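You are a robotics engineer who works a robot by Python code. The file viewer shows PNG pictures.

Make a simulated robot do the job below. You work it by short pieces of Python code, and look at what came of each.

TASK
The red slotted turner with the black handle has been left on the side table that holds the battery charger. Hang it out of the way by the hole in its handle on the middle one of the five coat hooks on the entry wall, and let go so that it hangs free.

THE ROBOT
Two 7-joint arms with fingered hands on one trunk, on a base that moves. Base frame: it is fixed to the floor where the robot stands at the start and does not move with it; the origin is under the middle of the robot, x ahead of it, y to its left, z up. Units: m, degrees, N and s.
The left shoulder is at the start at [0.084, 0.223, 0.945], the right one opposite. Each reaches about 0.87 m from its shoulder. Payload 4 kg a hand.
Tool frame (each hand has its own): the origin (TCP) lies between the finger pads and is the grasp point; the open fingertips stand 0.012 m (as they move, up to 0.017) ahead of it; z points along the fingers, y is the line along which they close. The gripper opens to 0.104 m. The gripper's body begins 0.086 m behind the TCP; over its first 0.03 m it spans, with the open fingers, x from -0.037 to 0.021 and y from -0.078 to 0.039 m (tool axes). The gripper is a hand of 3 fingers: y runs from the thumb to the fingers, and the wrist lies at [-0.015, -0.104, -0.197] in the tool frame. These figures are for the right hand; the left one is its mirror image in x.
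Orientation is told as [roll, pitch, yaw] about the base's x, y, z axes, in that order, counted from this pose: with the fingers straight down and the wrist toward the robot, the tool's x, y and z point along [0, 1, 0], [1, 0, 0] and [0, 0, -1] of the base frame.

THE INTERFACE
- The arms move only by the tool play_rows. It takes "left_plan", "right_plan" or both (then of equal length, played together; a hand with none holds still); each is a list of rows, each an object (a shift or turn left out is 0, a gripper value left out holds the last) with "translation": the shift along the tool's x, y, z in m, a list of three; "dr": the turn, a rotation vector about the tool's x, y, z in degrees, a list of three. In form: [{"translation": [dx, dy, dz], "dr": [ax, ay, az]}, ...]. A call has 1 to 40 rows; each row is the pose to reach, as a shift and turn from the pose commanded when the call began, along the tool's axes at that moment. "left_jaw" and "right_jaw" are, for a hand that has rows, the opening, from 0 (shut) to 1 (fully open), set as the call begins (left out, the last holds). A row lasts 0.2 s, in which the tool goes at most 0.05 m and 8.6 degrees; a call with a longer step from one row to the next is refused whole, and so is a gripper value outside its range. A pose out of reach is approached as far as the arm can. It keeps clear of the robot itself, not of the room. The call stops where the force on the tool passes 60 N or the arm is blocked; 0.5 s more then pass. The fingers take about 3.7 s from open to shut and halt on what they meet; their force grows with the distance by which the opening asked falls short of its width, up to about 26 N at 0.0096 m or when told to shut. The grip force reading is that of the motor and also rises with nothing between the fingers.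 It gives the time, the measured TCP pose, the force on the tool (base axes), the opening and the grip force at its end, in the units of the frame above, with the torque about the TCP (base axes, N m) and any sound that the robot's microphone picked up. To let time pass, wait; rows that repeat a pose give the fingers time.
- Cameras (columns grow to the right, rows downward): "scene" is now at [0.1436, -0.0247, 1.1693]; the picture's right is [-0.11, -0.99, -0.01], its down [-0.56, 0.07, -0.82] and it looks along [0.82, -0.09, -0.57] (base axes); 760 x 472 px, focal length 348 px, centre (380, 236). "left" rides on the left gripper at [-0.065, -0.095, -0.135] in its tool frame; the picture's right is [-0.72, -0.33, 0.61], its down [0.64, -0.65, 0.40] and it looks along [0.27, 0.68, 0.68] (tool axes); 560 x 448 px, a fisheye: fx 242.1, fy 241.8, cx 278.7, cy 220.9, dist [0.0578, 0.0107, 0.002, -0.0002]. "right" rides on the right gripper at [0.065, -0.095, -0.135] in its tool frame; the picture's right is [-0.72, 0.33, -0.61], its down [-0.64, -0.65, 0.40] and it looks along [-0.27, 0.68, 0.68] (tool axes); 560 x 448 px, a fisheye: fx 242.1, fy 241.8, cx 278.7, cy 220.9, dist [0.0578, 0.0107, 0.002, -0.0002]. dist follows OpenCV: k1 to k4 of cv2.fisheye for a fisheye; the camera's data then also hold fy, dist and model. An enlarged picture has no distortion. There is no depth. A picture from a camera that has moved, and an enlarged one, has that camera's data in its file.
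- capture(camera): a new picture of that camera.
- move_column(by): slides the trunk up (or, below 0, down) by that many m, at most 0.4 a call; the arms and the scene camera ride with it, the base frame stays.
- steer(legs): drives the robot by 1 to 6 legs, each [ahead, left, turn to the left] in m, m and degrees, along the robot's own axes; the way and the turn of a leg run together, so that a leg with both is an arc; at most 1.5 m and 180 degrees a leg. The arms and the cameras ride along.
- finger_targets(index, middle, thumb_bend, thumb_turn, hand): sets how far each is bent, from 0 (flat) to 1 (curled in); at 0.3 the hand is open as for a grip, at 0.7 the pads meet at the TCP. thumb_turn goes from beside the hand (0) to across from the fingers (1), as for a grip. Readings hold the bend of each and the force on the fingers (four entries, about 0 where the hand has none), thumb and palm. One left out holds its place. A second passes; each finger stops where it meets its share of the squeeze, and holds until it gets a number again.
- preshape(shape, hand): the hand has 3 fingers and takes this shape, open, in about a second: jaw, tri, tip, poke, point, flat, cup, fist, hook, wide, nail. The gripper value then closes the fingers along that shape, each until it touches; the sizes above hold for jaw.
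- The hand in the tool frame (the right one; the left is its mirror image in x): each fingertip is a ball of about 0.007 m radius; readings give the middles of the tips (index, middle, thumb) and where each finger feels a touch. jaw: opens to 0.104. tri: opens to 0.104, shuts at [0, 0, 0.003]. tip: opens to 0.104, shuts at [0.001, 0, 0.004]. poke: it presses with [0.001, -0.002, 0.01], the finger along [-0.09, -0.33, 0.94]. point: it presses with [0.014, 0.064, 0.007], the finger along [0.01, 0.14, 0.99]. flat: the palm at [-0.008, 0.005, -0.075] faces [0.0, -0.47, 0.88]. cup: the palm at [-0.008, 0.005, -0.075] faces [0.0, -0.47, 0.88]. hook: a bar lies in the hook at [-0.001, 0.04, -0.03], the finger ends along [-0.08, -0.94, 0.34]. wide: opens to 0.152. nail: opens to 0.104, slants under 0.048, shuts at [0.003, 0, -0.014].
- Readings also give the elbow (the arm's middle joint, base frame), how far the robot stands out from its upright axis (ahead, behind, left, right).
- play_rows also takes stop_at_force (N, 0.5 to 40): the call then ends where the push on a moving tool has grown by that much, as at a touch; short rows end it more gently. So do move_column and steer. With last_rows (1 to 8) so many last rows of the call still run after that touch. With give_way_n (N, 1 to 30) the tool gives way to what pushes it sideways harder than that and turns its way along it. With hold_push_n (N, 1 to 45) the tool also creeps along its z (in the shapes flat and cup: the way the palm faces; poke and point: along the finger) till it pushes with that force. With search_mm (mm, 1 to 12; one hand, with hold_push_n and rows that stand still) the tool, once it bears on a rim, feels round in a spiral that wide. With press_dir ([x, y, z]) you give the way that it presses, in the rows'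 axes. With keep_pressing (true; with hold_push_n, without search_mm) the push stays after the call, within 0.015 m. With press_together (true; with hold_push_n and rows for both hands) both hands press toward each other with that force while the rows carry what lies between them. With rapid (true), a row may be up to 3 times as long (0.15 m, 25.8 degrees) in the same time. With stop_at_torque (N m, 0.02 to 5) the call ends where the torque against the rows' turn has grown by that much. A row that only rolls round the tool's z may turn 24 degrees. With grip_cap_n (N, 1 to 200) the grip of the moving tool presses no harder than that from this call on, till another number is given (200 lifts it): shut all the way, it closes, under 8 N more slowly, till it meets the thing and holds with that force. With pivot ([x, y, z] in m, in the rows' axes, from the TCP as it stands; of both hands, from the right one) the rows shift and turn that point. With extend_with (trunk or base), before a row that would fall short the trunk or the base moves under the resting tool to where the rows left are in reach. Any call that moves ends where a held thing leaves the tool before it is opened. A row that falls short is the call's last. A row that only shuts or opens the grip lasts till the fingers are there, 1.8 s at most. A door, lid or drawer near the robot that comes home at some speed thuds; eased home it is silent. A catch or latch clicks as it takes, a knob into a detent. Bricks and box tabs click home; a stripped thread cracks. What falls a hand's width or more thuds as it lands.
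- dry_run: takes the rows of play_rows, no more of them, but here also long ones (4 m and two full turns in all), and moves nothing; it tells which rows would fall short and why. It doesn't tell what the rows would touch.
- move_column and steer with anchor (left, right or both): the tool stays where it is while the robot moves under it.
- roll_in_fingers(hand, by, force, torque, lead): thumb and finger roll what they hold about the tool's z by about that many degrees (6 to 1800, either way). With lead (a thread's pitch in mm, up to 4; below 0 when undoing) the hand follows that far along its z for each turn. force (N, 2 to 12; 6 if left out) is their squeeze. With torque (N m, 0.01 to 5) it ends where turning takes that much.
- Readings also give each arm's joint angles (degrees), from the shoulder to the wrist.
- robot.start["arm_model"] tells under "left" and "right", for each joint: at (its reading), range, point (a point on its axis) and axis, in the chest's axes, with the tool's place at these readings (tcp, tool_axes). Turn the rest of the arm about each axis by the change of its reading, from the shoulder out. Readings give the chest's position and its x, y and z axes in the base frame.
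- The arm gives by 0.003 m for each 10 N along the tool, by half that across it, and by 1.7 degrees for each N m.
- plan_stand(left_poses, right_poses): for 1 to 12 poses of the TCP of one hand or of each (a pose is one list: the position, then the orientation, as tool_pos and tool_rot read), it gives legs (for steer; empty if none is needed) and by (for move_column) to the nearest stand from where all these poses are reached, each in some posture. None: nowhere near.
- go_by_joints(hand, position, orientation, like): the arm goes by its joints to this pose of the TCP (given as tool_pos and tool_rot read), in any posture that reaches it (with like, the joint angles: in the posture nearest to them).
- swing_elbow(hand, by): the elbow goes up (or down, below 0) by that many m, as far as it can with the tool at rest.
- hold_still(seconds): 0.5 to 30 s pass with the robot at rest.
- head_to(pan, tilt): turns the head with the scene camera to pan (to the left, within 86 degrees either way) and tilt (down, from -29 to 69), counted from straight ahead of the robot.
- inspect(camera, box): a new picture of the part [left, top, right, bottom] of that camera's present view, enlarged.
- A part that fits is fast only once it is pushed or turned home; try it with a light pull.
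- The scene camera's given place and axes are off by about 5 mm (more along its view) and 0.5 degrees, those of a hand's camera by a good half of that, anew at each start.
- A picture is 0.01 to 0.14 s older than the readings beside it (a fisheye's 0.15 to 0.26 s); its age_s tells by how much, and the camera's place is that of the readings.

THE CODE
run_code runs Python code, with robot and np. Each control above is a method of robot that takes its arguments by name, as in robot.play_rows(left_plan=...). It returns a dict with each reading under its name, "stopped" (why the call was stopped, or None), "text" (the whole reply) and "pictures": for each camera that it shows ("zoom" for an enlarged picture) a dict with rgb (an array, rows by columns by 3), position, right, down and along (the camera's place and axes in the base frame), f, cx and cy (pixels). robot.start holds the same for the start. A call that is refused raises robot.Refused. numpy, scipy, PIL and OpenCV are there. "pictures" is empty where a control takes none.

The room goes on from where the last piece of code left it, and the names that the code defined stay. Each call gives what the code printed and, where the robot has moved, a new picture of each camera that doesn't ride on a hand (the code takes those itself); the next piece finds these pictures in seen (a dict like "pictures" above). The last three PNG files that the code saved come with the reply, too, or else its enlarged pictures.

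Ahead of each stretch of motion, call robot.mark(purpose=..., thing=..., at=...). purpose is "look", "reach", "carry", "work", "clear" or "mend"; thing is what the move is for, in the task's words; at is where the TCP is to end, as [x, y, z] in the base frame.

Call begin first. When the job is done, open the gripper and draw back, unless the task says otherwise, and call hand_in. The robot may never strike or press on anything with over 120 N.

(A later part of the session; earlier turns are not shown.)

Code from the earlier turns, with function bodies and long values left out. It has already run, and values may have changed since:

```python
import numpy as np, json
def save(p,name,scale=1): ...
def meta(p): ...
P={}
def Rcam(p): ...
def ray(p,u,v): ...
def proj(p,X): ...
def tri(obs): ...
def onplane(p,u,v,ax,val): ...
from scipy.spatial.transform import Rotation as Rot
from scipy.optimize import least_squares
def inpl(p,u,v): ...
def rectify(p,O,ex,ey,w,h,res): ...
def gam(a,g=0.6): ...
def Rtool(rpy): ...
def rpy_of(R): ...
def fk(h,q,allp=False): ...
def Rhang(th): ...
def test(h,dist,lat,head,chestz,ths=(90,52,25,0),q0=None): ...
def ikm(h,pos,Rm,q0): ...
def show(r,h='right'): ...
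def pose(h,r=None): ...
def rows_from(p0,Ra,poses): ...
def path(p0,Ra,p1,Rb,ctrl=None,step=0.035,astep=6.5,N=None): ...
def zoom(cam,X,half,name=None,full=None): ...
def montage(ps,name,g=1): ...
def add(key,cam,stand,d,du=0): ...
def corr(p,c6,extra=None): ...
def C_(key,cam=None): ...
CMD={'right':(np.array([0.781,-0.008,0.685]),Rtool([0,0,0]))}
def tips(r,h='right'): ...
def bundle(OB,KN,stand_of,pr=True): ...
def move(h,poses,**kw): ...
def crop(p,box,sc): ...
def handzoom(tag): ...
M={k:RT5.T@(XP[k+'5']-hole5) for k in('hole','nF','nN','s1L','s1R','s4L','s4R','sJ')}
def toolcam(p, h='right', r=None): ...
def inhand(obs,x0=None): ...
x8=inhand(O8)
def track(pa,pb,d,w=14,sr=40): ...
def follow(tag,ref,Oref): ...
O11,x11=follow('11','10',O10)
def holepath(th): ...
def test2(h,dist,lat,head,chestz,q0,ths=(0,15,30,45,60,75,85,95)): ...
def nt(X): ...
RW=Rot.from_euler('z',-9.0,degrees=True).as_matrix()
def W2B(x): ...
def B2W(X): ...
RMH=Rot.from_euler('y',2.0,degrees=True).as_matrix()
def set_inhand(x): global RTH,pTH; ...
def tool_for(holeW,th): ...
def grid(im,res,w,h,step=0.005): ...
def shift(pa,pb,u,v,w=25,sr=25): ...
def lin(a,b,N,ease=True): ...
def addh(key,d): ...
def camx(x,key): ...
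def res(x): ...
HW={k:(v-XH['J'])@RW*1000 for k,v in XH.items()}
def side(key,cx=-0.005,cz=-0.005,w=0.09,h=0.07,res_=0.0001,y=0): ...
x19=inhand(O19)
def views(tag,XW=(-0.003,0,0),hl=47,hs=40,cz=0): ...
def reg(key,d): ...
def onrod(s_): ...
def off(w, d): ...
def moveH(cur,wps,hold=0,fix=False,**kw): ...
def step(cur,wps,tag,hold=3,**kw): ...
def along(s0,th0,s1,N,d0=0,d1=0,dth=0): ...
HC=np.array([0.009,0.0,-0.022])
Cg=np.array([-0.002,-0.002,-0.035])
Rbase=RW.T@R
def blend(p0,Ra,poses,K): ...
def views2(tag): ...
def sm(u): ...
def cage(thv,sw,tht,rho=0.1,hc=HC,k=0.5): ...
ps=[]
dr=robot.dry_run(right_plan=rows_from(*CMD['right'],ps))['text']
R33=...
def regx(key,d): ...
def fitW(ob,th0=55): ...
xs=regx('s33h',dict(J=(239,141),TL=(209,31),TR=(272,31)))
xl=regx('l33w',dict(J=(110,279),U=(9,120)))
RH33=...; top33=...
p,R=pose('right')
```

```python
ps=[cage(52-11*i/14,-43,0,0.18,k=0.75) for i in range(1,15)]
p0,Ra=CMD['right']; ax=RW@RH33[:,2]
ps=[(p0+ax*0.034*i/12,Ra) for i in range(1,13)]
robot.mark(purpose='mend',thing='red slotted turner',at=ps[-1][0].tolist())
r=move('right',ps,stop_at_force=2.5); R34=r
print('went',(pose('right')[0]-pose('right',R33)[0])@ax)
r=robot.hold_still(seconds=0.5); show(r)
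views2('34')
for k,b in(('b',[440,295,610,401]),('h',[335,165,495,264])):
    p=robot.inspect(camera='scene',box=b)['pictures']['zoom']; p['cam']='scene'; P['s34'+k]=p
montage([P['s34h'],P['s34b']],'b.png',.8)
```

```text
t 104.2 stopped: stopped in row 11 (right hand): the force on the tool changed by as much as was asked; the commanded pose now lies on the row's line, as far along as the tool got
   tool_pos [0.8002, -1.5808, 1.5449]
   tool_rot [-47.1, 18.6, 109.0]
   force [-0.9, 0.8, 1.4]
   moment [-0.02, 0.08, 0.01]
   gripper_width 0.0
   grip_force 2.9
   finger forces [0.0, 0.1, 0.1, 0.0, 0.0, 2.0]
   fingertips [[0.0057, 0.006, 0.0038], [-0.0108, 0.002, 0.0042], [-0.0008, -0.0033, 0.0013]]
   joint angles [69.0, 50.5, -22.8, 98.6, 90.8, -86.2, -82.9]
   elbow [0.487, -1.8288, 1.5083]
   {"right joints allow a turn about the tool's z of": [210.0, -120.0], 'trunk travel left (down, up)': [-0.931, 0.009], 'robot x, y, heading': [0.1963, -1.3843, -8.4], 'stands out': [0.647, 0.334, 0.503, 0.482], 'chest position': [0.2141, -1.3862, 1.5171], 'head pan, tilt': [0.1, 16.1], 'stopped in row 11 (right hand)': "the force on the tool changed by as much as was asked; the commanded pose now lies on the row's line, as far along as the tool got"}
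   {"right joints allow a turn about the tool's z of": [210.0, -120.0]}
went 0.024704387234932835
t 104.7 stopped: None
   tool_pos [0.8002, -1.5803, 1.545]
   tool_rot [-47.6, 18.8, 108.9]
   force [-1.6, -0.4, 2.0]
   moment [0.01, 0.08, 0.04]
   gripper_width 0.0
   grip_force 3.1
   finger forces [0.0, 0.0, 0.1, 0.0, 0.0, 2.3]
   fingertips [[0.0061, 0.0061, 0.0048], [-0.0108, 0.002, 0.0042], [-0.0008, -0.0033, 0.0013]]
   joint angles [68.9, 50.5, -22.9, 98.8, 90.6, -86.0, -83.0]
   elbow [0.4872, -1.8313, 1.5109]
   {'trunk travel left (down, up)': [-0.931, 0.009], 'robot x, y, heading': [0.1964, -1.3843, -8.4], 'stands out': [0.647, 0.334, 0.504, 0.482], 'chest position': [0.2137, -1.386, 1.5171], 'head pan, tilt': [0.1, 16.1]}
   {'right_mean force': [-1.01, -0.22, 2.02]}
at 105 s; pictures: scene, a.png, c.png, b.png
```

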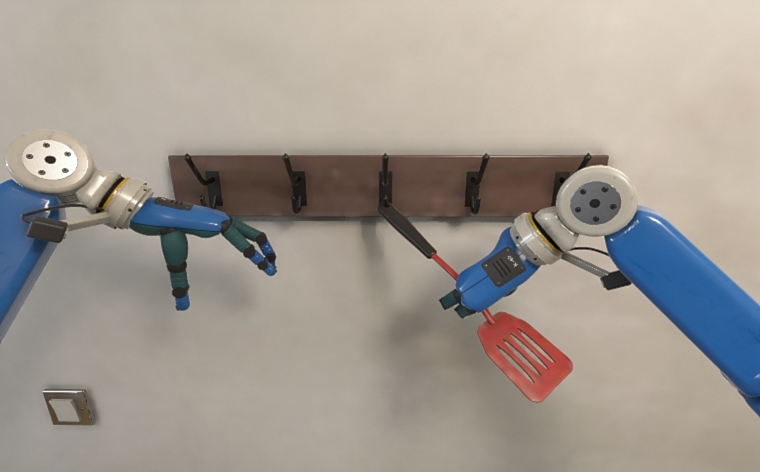

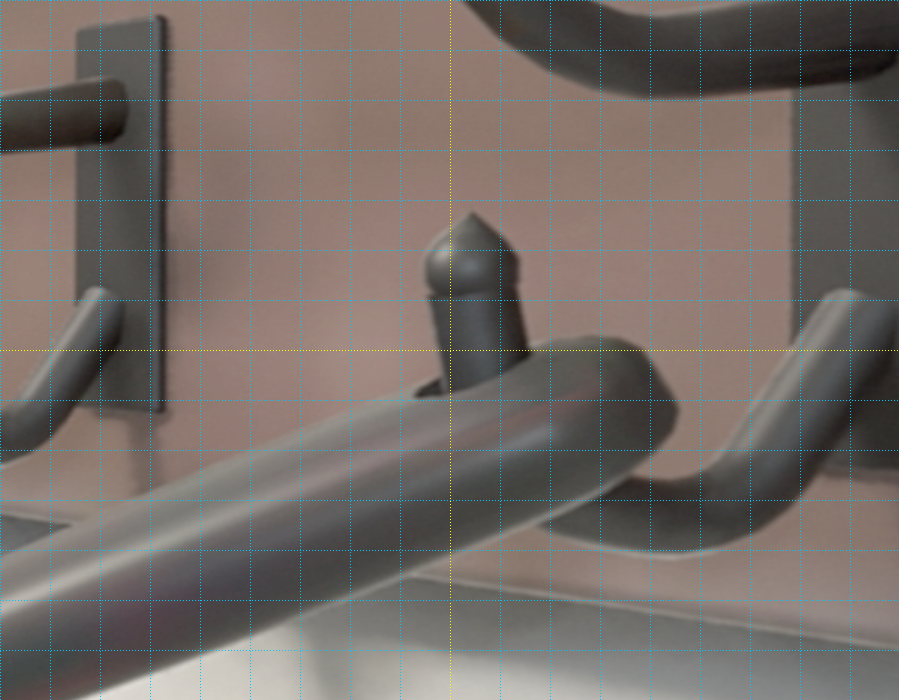

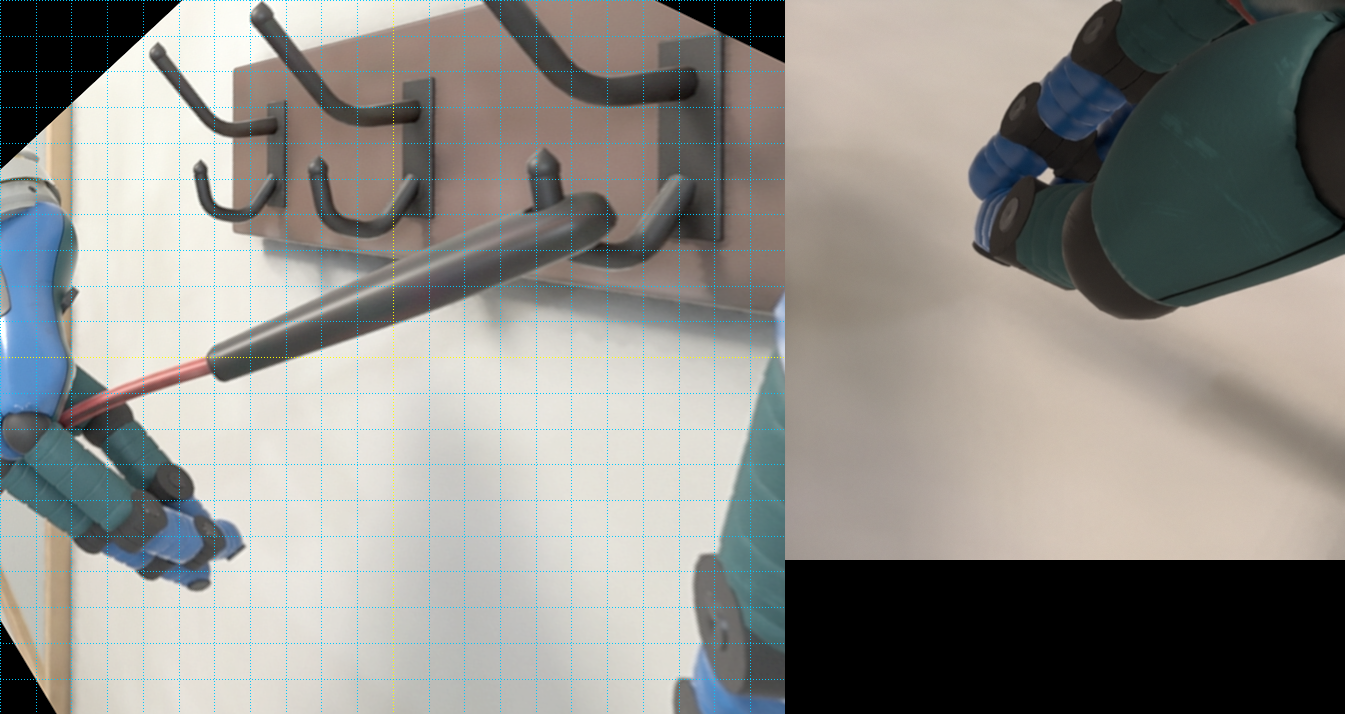

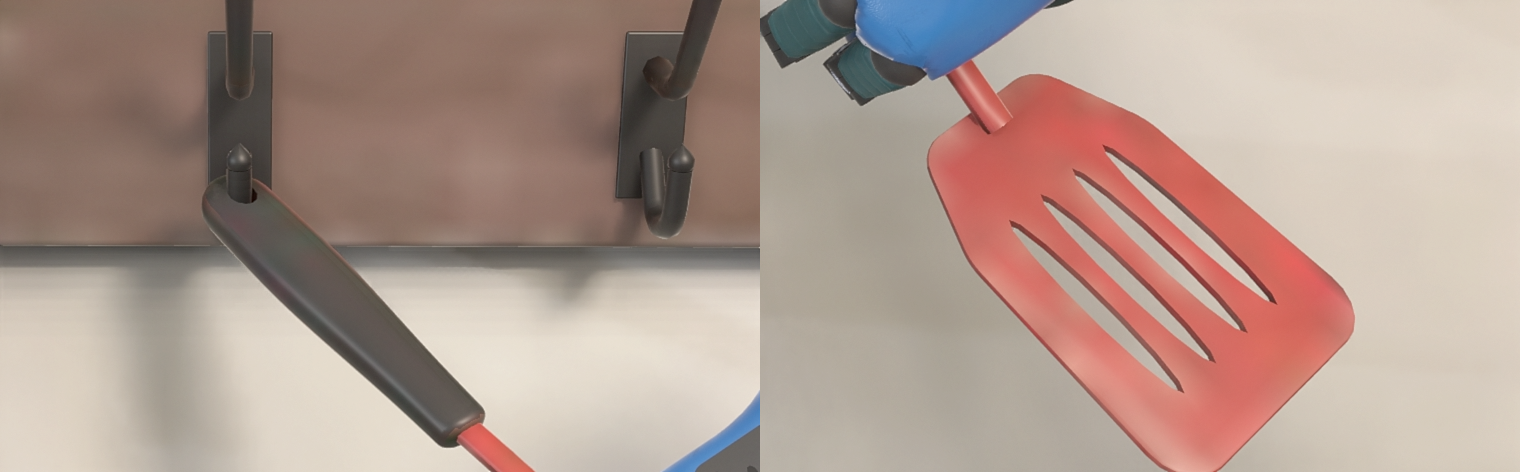

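```python
xs=regx('s34h',dict(J=(239,143),TL=(209,33),TR=(271.5,33)))
top34,RH34=fitW([(corr(C_('s34h'),xs),dict(hole=(241.5,194.5),nC=(470,433)),1),(corr(C_('s34b'),xs),dict(s1R=(249,220),s1L=(422,394),s4R=(343,145),s4L=(517,304),sJ=(241,124)),0.5),(corr(C_('l33w'),xl),dict(hole=(138,304)),4)])
p0,Ra=pose('right'); Hc=W2B(HC); ax0=RW@RH34[:,2]
def swing(p0,Ra,ax,angs,k=0.75,tilt=0):
    out=[]; cpt=np.array([0,0.005,-0.064]); c0=p0+Ra@cpt
    for i,a in enumerate(angs):
        T_=Rot.from_rotvec(RW[:,0]*np.radians(tilt)*(i+1)/len(angs)).as_matrix()
        S_=T_@Rot.from_rotvec(ax*np.radians(a)).as_matrix(); R_=T_@Rot.from_rotvec(ax*np.radians(a*k)).as_matrix()@Ra
        out.append((Hc+S_@(c0-Hc)-R_@cpt,R_))
    return out
ps=swing(p0,Ra,ax0,[45*sm(i/14) for i in range(1,15)])
for a_,b_ in ps[1::4]: print(B2W(a_),rpy_of(b_).round(1))
dr=robot.dry_run(right_plan=rows_from(p0,Ra,ps))['text']; print(dr)
CMD['right']=(p0,Ra)
robot.mark(purpose='mend',thing='red slotted turner',at=ps[-1][0].tolist())
r=move('right',ps+[ps[-1]]*2,hold_push_n=3,press_dir=(Ra.T@ax0).tolist()); R35=r; CMD['right']=pose('right')
print('crept',(pose('right')[0]-ps[-1][0])@ax0)
views2('35')
```

```text
top [  0.2  -1.3 -16.2] axis [ 0.5376  0.0647 -0.8407] theta 57.4 side tilt 3.7 handle dir [-0.6542 -0.5971 -0.4642] from vertical 62.3 rms 1.52
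[-0.0643 -0.1055 -0.1527] [-48.2  17.2 106.2]
[-0.0848 -0.0683 -0.1629] [-49.6  11.6  96.8]
[-0.0978 -0.021  -0.1676] [-50.    5.1  86.5]
[-0.1     0.0109 -0.1665] [-49.7   0.8  79.9]
every row is in reach
right fingertips at the last pose, as now bent (base frame): [[0.78, -1.444, 1.518], [0.789, -1.449, 1.532], [0.78, -1.454, 1.526]]
t 108.0 stopped: None
   tool_pos [0.7848, -1.4485, 1.5155]
   tool_rot [-49.4, 0.8, 79.9]
   force [-0.8, 0.7, 1.3]
   moment [-0.03, 0.02, 0.05]
   gripper_width 0.0
   grip_force 3.3
   finger forces [0.0, 0.1, 0.0, 0.0, 0.6, 1.2]
   fingertips [[0.0069, 0.0047, 0.004], [-0.0108, 0.002, 0.0042], [-0.0008, -0.0033, 0.0013]]
   joint angles [69.5, 37.7, -33.4, 115.5, 55.1, -78.0, -28.1]
   elbow [0.5257, -1.774, 1.4775]
   {"right joints allow a turn about the tool's z of": [150.0, -180.0], 'trunk travel left (down, up)': [-0.931, 0.009], 'robot x, y, heading': [0.1964, -1.3843, -8.4], 'stands out': [0.64, 0.334, 0.504, 0.411], 'chest position': [0.2137, -1.3862, 1.5179], 'head pan, tilt': [0.1, 16.1]}
   {'right_mean force': [-1.0, -0.24, 1.43], 'right_touch': [None, None, [0.0099, -0.0125, -0.0825]], "right joints allow a turn about the tool's z of": [150.0, -180.0]}
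crept 0.01381242726154531
at 108 s; pictures: scene, a.png, b.png, c.png
```

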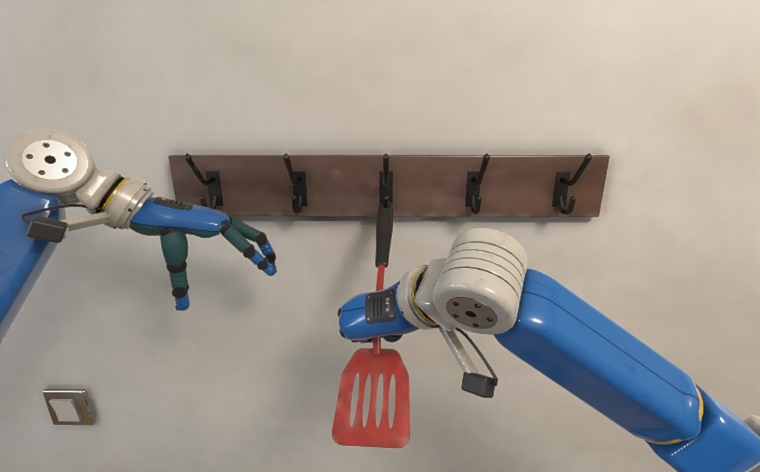

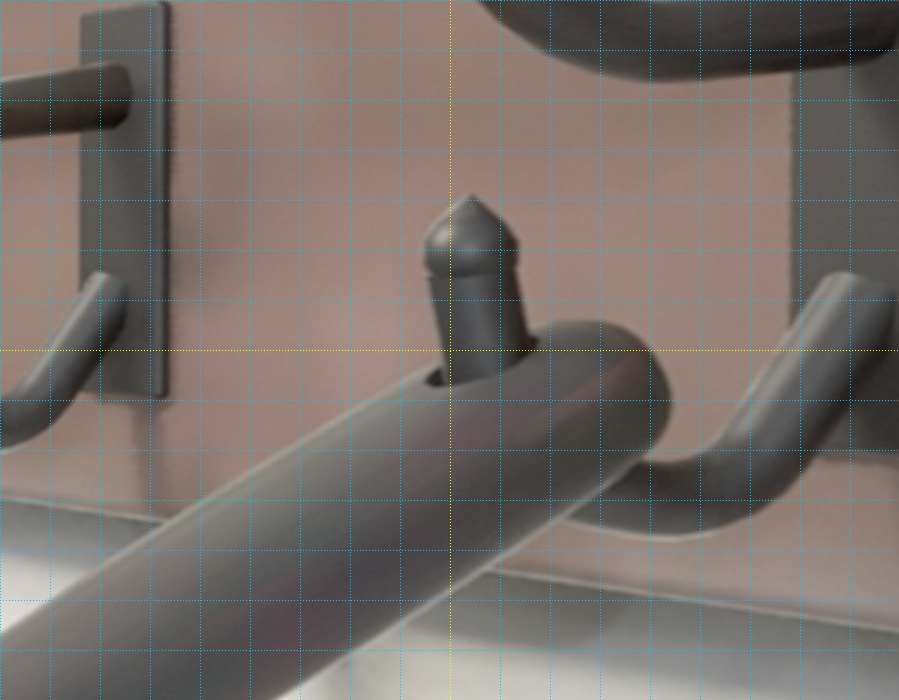

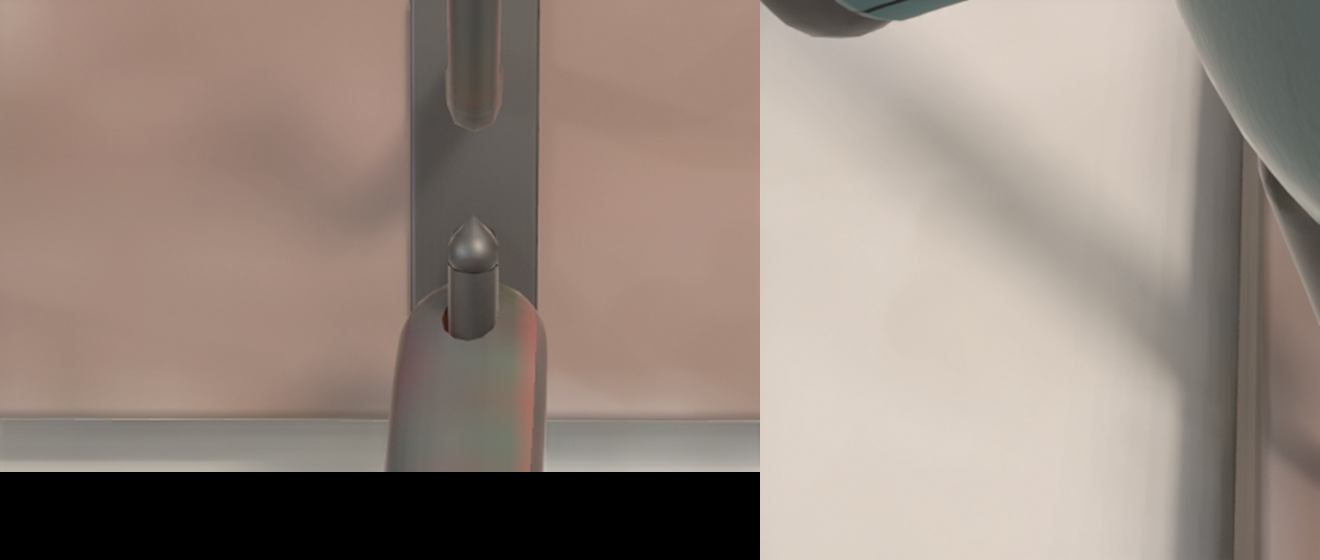

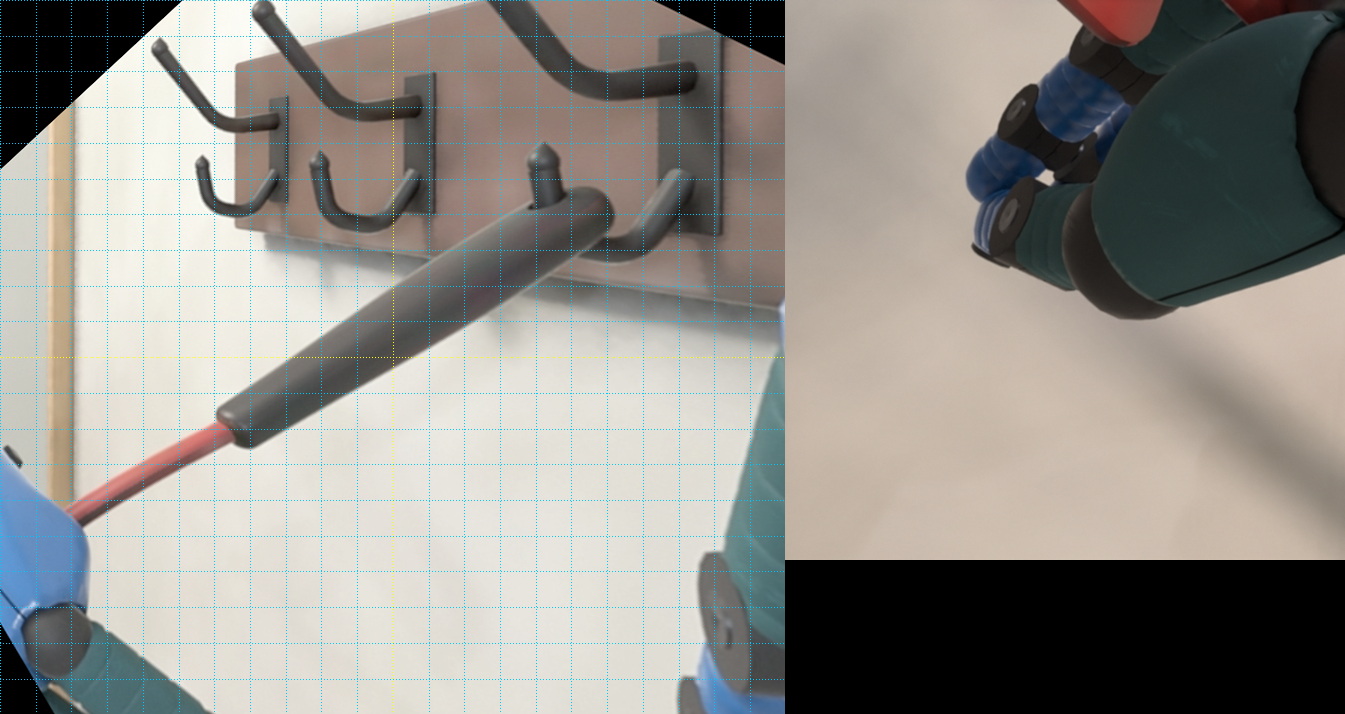

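```python
p0,Ra=pose('right'); CMD['right']=(p0,Ra)
a_=cage(62,3,12,0.167)
ps=path(p0,Ra,*a_,N=8)
for i in range(1,6): b=sm(i/5); ps.append(cage(62+9*b,3-3*b,12+4*b,0.167+0.007*i/5))
for i in range(1,15): u=i/14; ps.append(cage(71,-14*np.sin(2*np.pi*u),16,0.174+0.010*u))
dr=robot.dry_run(right_plan=rows_from(p0,Ra,ps))['text']; print(dr)
robot.mark(purpose='mend',thing='red slotted turner',at=ps[-1][0].tolist())
r=move('right',ps+[ps[-1]]*2); R36=r
views2('36')
```

```text
every row is in reach
right fingertips at the last pose, as now bent (base frame): [[0.73, -1.445, 1.575], [0.744, -1.451, 1.585], [0.734, -1.455, 1.581]]
t 114.1 stopped: None
   tool_pos [0.7336, -1.4509, 1.5816]
   tool_rot [-36.6, -0.5, 82.4]
   force [-0.1, 0.0, -0.2]
   moment [-0.01, 0.02, -0.03]
   gripper_width 0.0
   grip_force 15.8
   finger forces [0.6, 0.1, 0.1, 0.0, 0.1, 0.0]
   fingertips [[0.0069, 0.0047, 0.004], [-0.011, 0.0011, 0.004], [-0.0015, -0.0003, 0.0014]]
   joint angles [78.5, 38.3, -25.7, 111.3, 74.9, -88.9, -23.2]
   elbow [0.5362, -1.7657, 1.5298]
   {"right joints allow a turn about the tool's z of": [90.0, -160.0], 'trunk travel left (down, up)': [-0.931, 0.009], 'robot x, y, heading': [0.1964, -1.3843, -8.3], 'stands out': [0.641, 0.334, 0.504, 0.402], 'chest position': [0.2153, -1.3858, 1.5179], 'head pan, tilt': [0.1, 16.1]}
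   {'right_mean force': [0.4, -0.24, -0.41], 'right_touch': [[0.008, 0.0072, -0.0144], None, None], "right joints allow a turn about the tool's z of": [90.0, -160.0]}
at 114 s; pictures: scene, a.png, b.png, c.png
```

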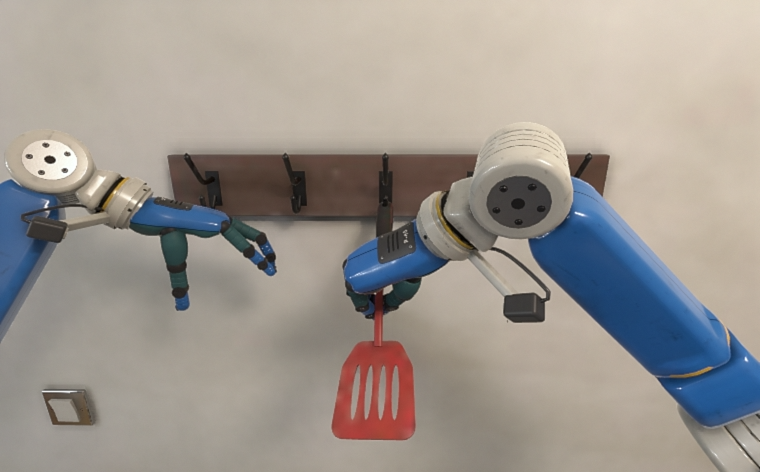

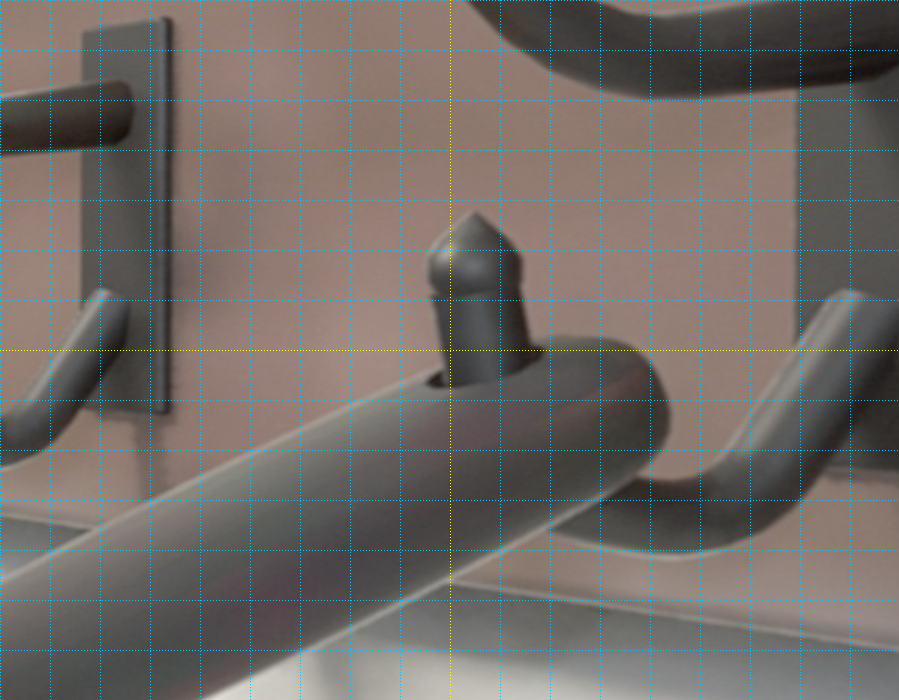

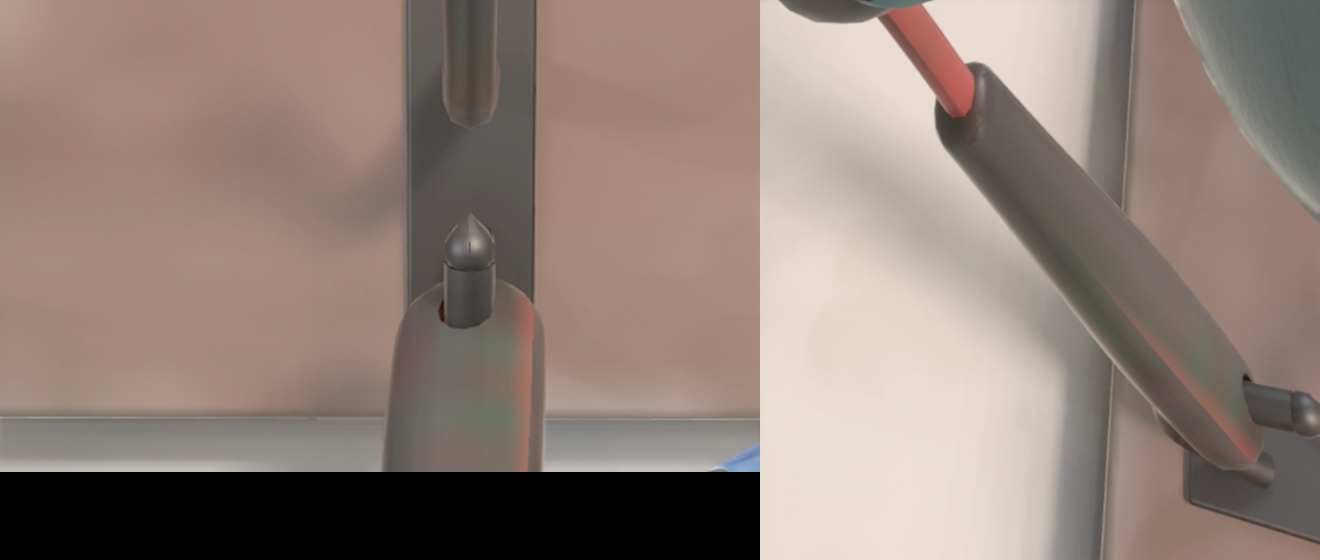

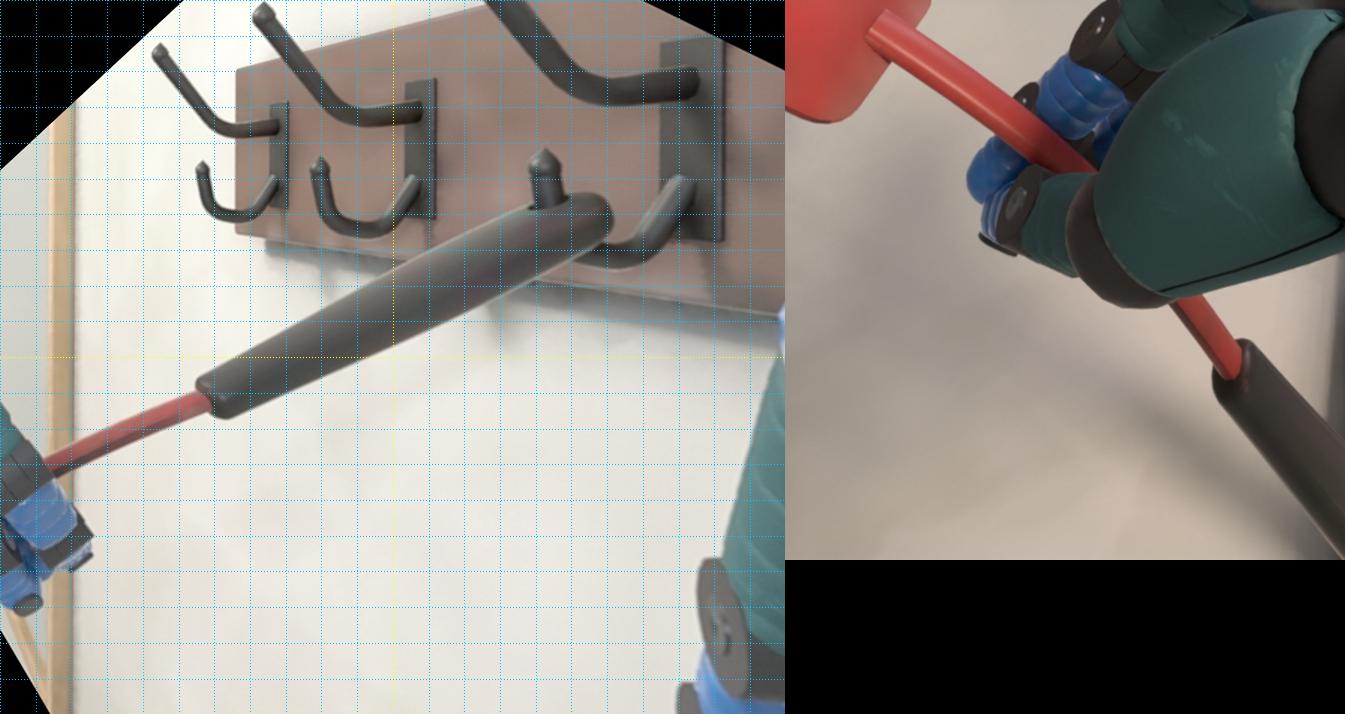

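```python
XG=np.r_[np.radians([0.5,7.0,0.6]),-0.0940,-0.0006,0.0132]; set_inhand(XG)
OFF=np.array([0.0042,0.001,-0.001])
def toolH(holeW,RHw):
    R=RW@RHw@RTH.T; return W2B(holeW)-R@pTH,R
RHc=Rot.from_rotvec(Rhang(60)[:,2]*np.radians(2.5)).as_matrix()@Rhang(60)
tg=toolH(np.array([0.004,0,-0.0225])+OFF,RHc); print(B2W(tg[0]),rpy_of(tg[1]))
p0,Ra=CMD['right']; low=cage(64,1,16,0.176)
ps=path(p0,Ra,*low,N=4)+path(*low,*tg,ctrl=low[0]+0.25*(tg[0]-low[0]),N=12)
print(robot.dry_run(right_plan=rows_from(p0,Ra,ps))['text'])
robot.mark(purpose='mend',thing='red slotted turner',at=tg[0].tolist())
r=move('right',ps+[ps[-1]]*2,right_jaw=0.42); R37=r
views2('37'); montage([P['r37n'],P['r37b']],'b.png',.75)
```

```text
[-0.0762  0.0047 -0.067 ] [-38.9939  -1.3085  79.6131]
every row is in reach
right fingertips at the last pose, as now bent (base frame): [[0.799, -1.454, 1.619], [0.812, -1.461, 1.63], [0.803, -1.461, 1.626]]
t 118.1 stopped: None
   tool_pos [0.8018, -1.4619, 1.6256]
   tool_rot [-39.0, -1.3, 79.8]
   force [-1.2, 0.1, 0.4]
   moment [-0.01, 0.05, 0.01]
   gripper_width 0.0407
   grip_force 0.0
   finger forces [0.0, 0.0, 0.1, 0.0, 0.0, 0.1]
   fingertips [[0.0058, 0.0285, 0.0043], [-0.0107, 0.0288, 0.0038], [-0.001, -0.0289, 0.0028]]
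   joint angles [85.1, 36.2, -26.8, 95.1, 72.9, -86.3, -32.1]
   elbow [0.5455, -1.7465, 1.5631]
   {"right joints allow a turn about the tool's z of": [110.0, -140.0], 'trunk travel left (down, up)': [-0.931, 0.009], 'robot x, y, heading': [0.1964, -1.3843, -8.3], 'stands out': [0.641, 0.334, 0.505, 0.382], 'chest position': [0.2151, -1.3854, 1.5179], 'head pan, tilt': [0.1, 16.1]}
   {'right_mean force': [-0.13, -0.16, -0.01], "right joints allow a turn about the tool's z of": [110.0, -140.0]}
at 118 s; pictures: scene, a.png, c.png, b.png
```

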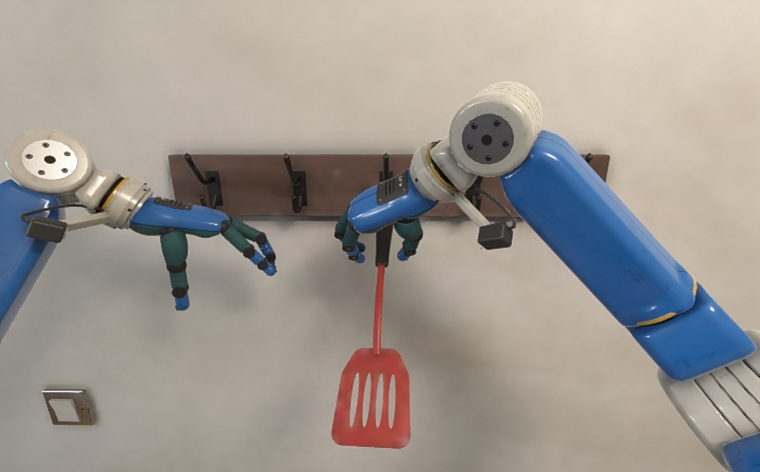

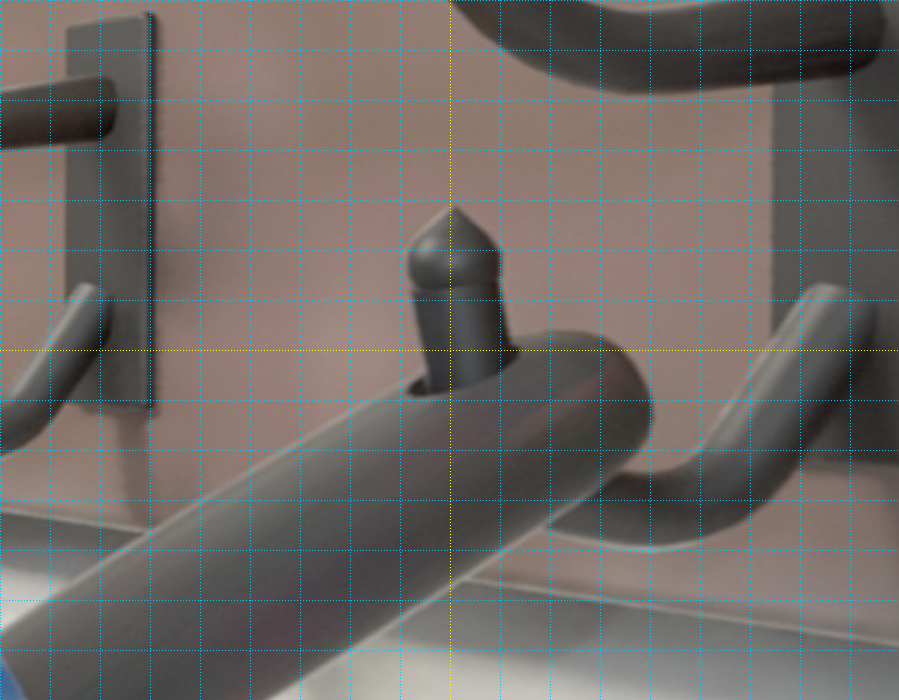

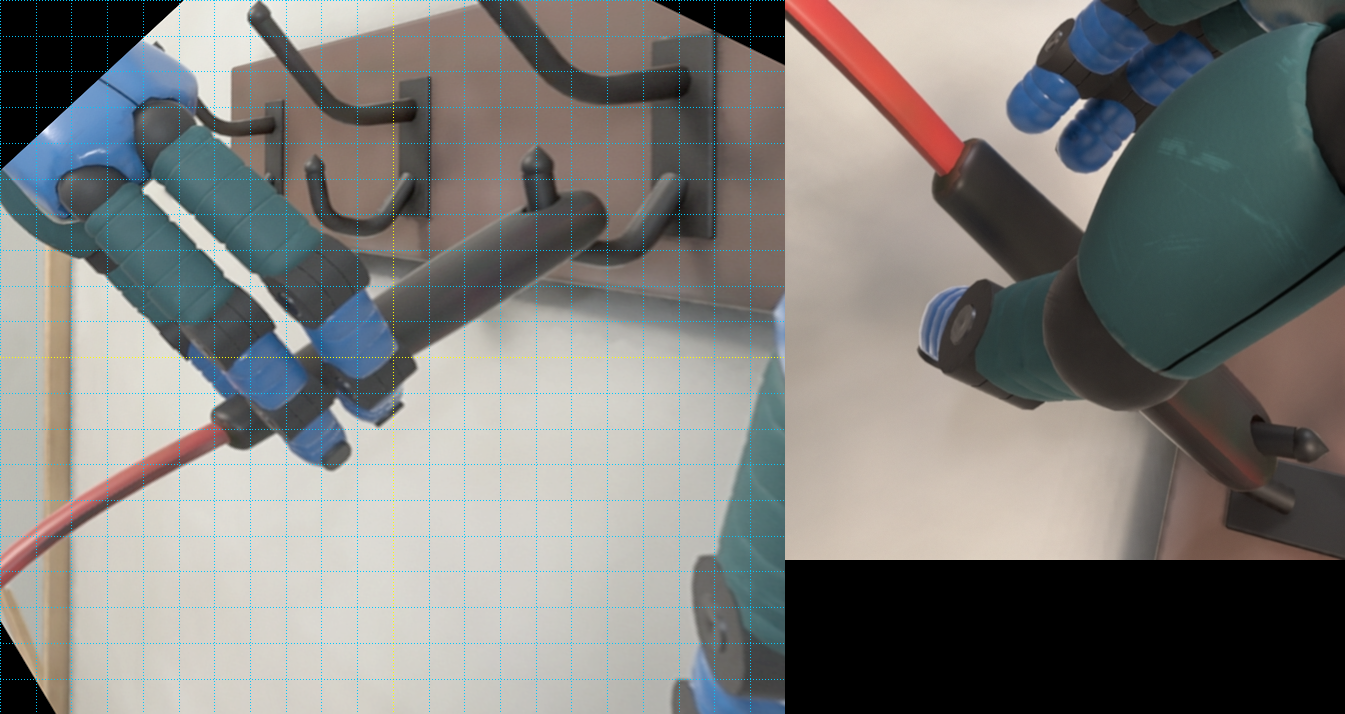

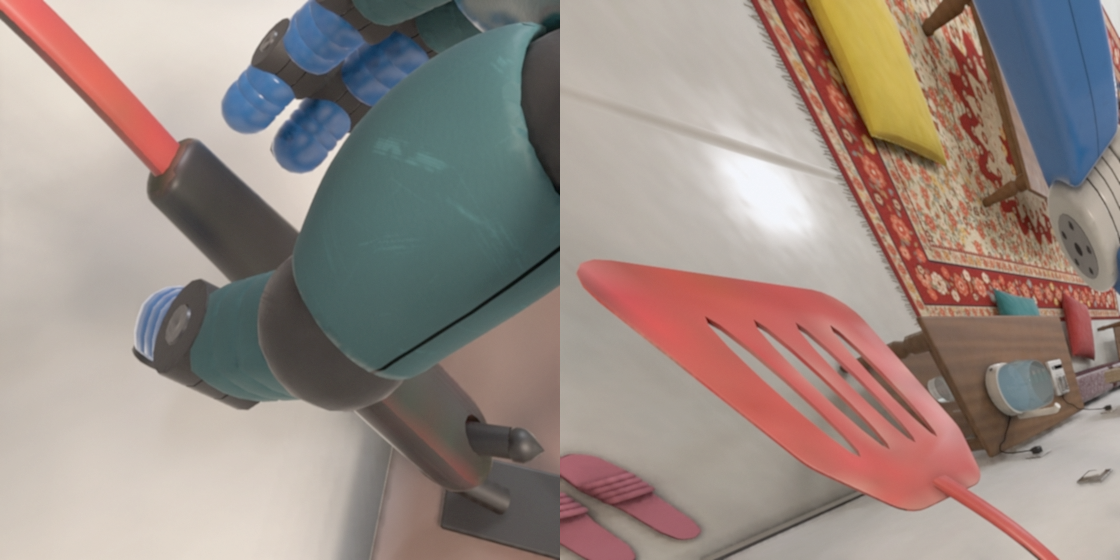

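```python
O37={'r37n':dict(hole=(478,434),nF=(181,145),nN=(160,177)),'r37b':dict(s1L=(271,325),s1R=(378,436),s4L=(145,317),s4R=(301,457),sJ=(377,481))}
x37=inhand(O37)
def at_grip(x): return (x[3:]+Rot.from_rotvec(x[:3]).apply([0.092,0,0.003]))*1000
print(at_grip(x8),at_grip(x11),at_grip(x19),at_grip(x37))
d=(at_grip(x37)-at_grip(x8))/1000; print('shift',d)
if np.abs(d).max()<0.004:
    p0,Ra=CMD['right']; Rn=Ra@Rot.from_rotvec(0.7*(x37[:3]-x8[:3])).as_matrix()
    robot.mark(purpose='mend',thing='red slotted turner',at=(p0+Ra@d).tolist())
    ps=path(p0,Ra,p0+Ra@d,Rn,N=2)
    r=move('right',ps+[ps[-1]]*6,right_jaw=0.0,grip_cap_n=16); R38=r
    views2('38'); montage([P['r38n'],P['r38b']],'b.png',.75)
```

```text
rot [4.9415 5.3582 0.2173] hole [-0.0946  0.0009  0.0115] rms 1.1623521421316663
[-2.9466  0.8066  5.1041] [-2.8571  1.1466  5.5117] [-2.5034  0.7703  5.2845] [-2.7142  1.3691  5.9582]
shift [0.0002 0.0006 0.0009]
t 119.9 stopped: None
   tool_pos [0.8023, -1.4599, 1.6268]
   tool_rot [-40.5, 1.4, 78.0]
   force [0.6, -0.9, -0.3]
   moment [0.0, 0.0, -0.02]
   gripper_width 0.0119
   grip_force 16.3
   finger forces [10.9, 4.6, 0.0, 0.0, 15.7, 0.0]
   fingertips [[0.0069, 0.0113, 0.0057], [-0.0114, 0.0137, 0.0044], [0.0005, -0.0153, 0.0035]]
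   joint angles [86.8, 36.2, -28.7, 95.2, 70.9, -87.6, -31.3]
   elbow [0.5464, -1.7431, 1.5705]
   {"right joints allow a turn about the tool's z of": [100.0, -140.0], 'trunk travel left (down, up)': [-0.931, 0.009], 'robot x, y, heading': [0.1964, -1.3843, -8.4], 'stands out': [0.641, 0.334, 0.504, 0.378], 'chest position': [0.215, -1.3855, 1.5179], 'head pan, tilt': [0.1, 16.1]}
   {'right_mean force': [0.03, -0.07, 0.19], 'right_touch': [[0.0068, 0.0076, 0.0047], [-0.0105, 0.0096, 0.0036], [-0.0003, -0.0112, 0.0031]], "right joints allow a turn about the tool's z of": [100.0, -140.0]}
at 120 s; pictures: scene, a.png, c.png, b.png
```

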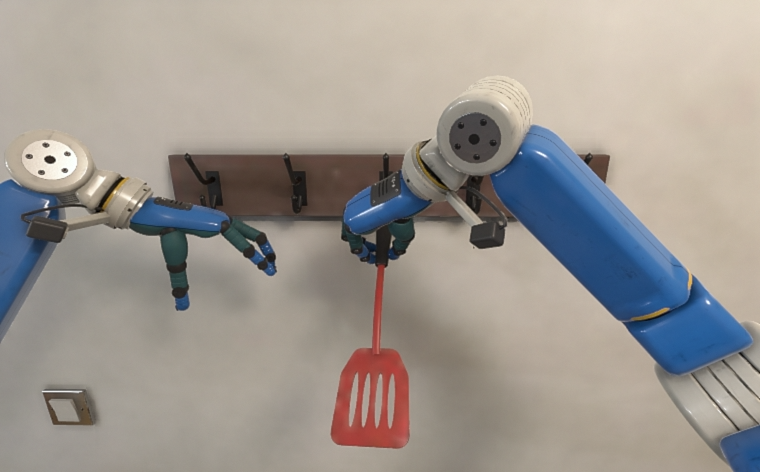

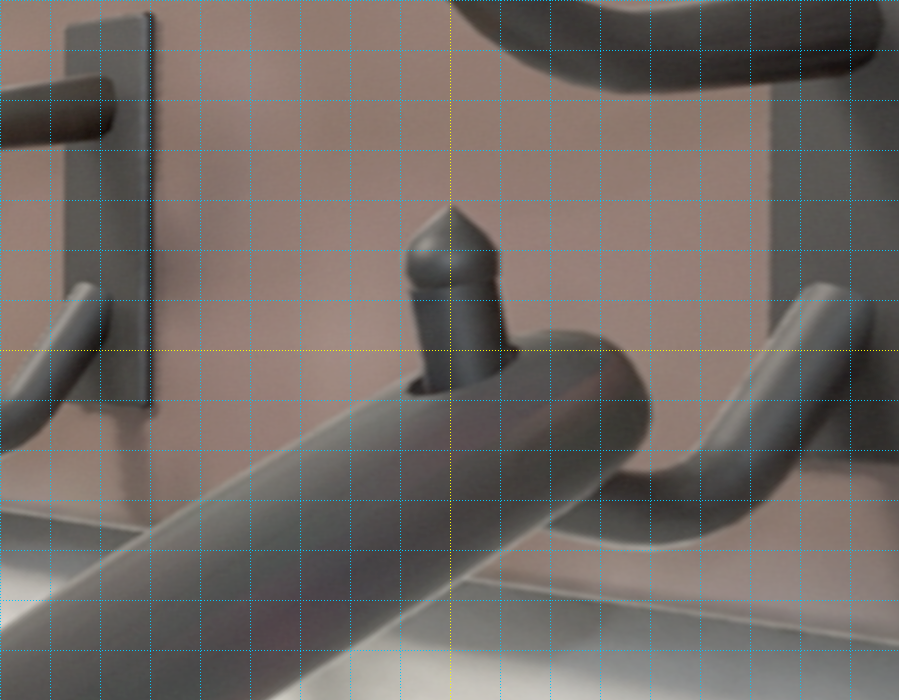

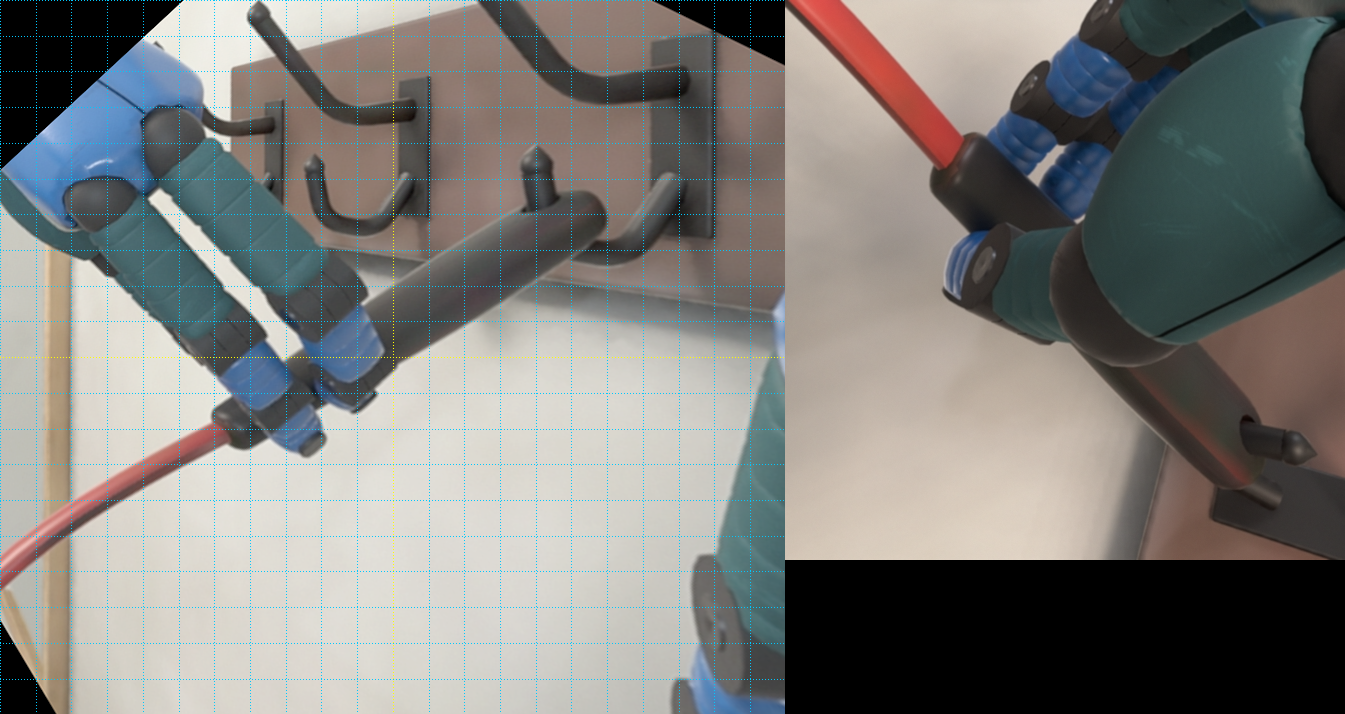

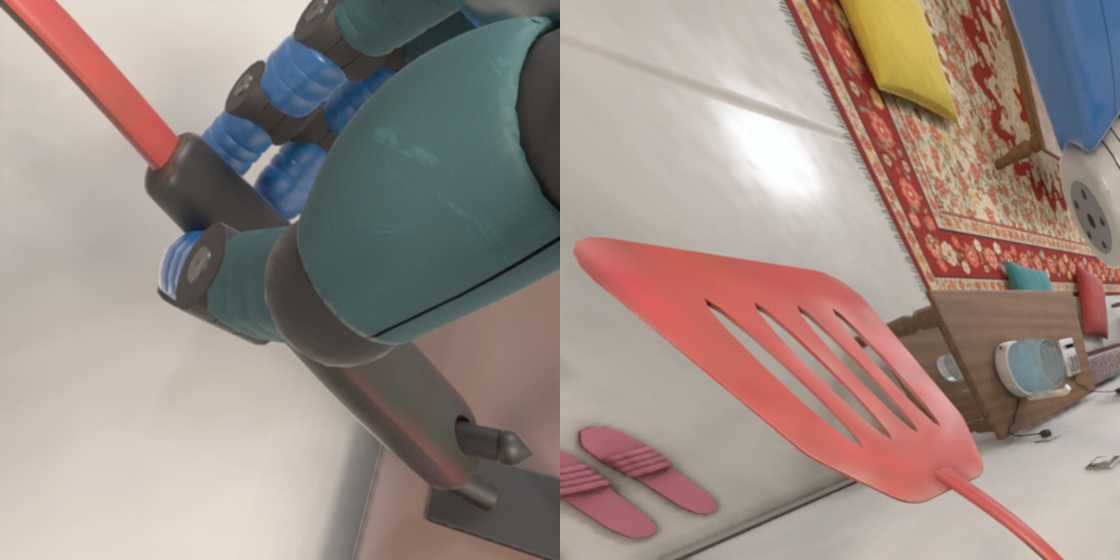

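```python
O38={'r38n':dict(hole=(466,435),nF=(182,138),nN=(158,169)),'r38b':dict(s1L=(273,308),s1R=(380,422),s4L=(144,297),s4R=(301,446),sJ=(379,471))}
x38=inhand(O38); print(at_grip(x38))
set_inhand(np.r_[np.radians([1.5,6.2,0.8]),x38[3],-0.0005,0.0122])
cur=[4.1,0,-22.9,60.3]; a=[3.8,0,-21.2,68]; b=[2.7,0,-17.3,73]
R39=step(cur,lin(cur,a,5,False)+lin(a,b,4,False),'39',fix=True)
```

```text
rot [1.9303 6.9597 0.944 ] hole [-0.0928  0.      0.0135] rms 1.0619230814700782
[-1.1477  1.6145  5.3475]
orientation off by [-2.21 -2.56 -4.5 ]
t 122.4 stopped: None
   tool_pos [0.7905, -1.4633, 1.6546]
   tool_rot [-25.2, -1.0, 82.5]
   force [-0.5, -0.2, -1.0]
   moment [-0.01, -0.04, -0.05]
   gripper_width 0.012
   grip_force 16.1
   finger forces [10.6, 4.9, 0.0, 0.0, 15.7, 0.1]
   fingertips [[0.0069, 0.0113, 0.0057], [-0.0109, 0.0137, 0.0035], [0.0005, -0.0153, 0.0035]]
   joint angles [92.4, 33.3, -24.2, 79.6, 84.1, -95.2, -34.4]
   elbow [0.55, -1.7217, 1.5996]
   {"right joints allow a turn about the tool's z of": [200.0, -50.0], 'trunk travel left (down, up)': [-0.931, 0.009], 'robot x, y, heading': [0.1964, -1.3843, -8.3], 'stands out': [0.641, 0.334, 0.505, 0.357], 'chest position': [0.2153, -1.3855, 1.5179], 'head pan, tilt': [0.1, 16.1]}
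   {'right_mean force': [-0.43, -0.19, -1.08], 'right_touch': [[0.0069, 0.0072, 0.0054], [-0.0115, 0.0086, 0.0032], [0.0004, -0.0104, 0.0028]], "right joints allow a turn about the tool's z of": [200.0, -50.0]}
hole by arm [  6.    0.4 -16.7] theta 73.0 asked [  2.7   0.  -17.3  73. ]
contact force in W [-0.395  -0.2549 -0.3   ] in H (x to blade, z along hole) [ 0.4663 -0.2531  0.1716] moment [-0.0036 -0.0411 -0.05  ]
at 122 s; pictures: scene, a.png, b.png, c.png
```

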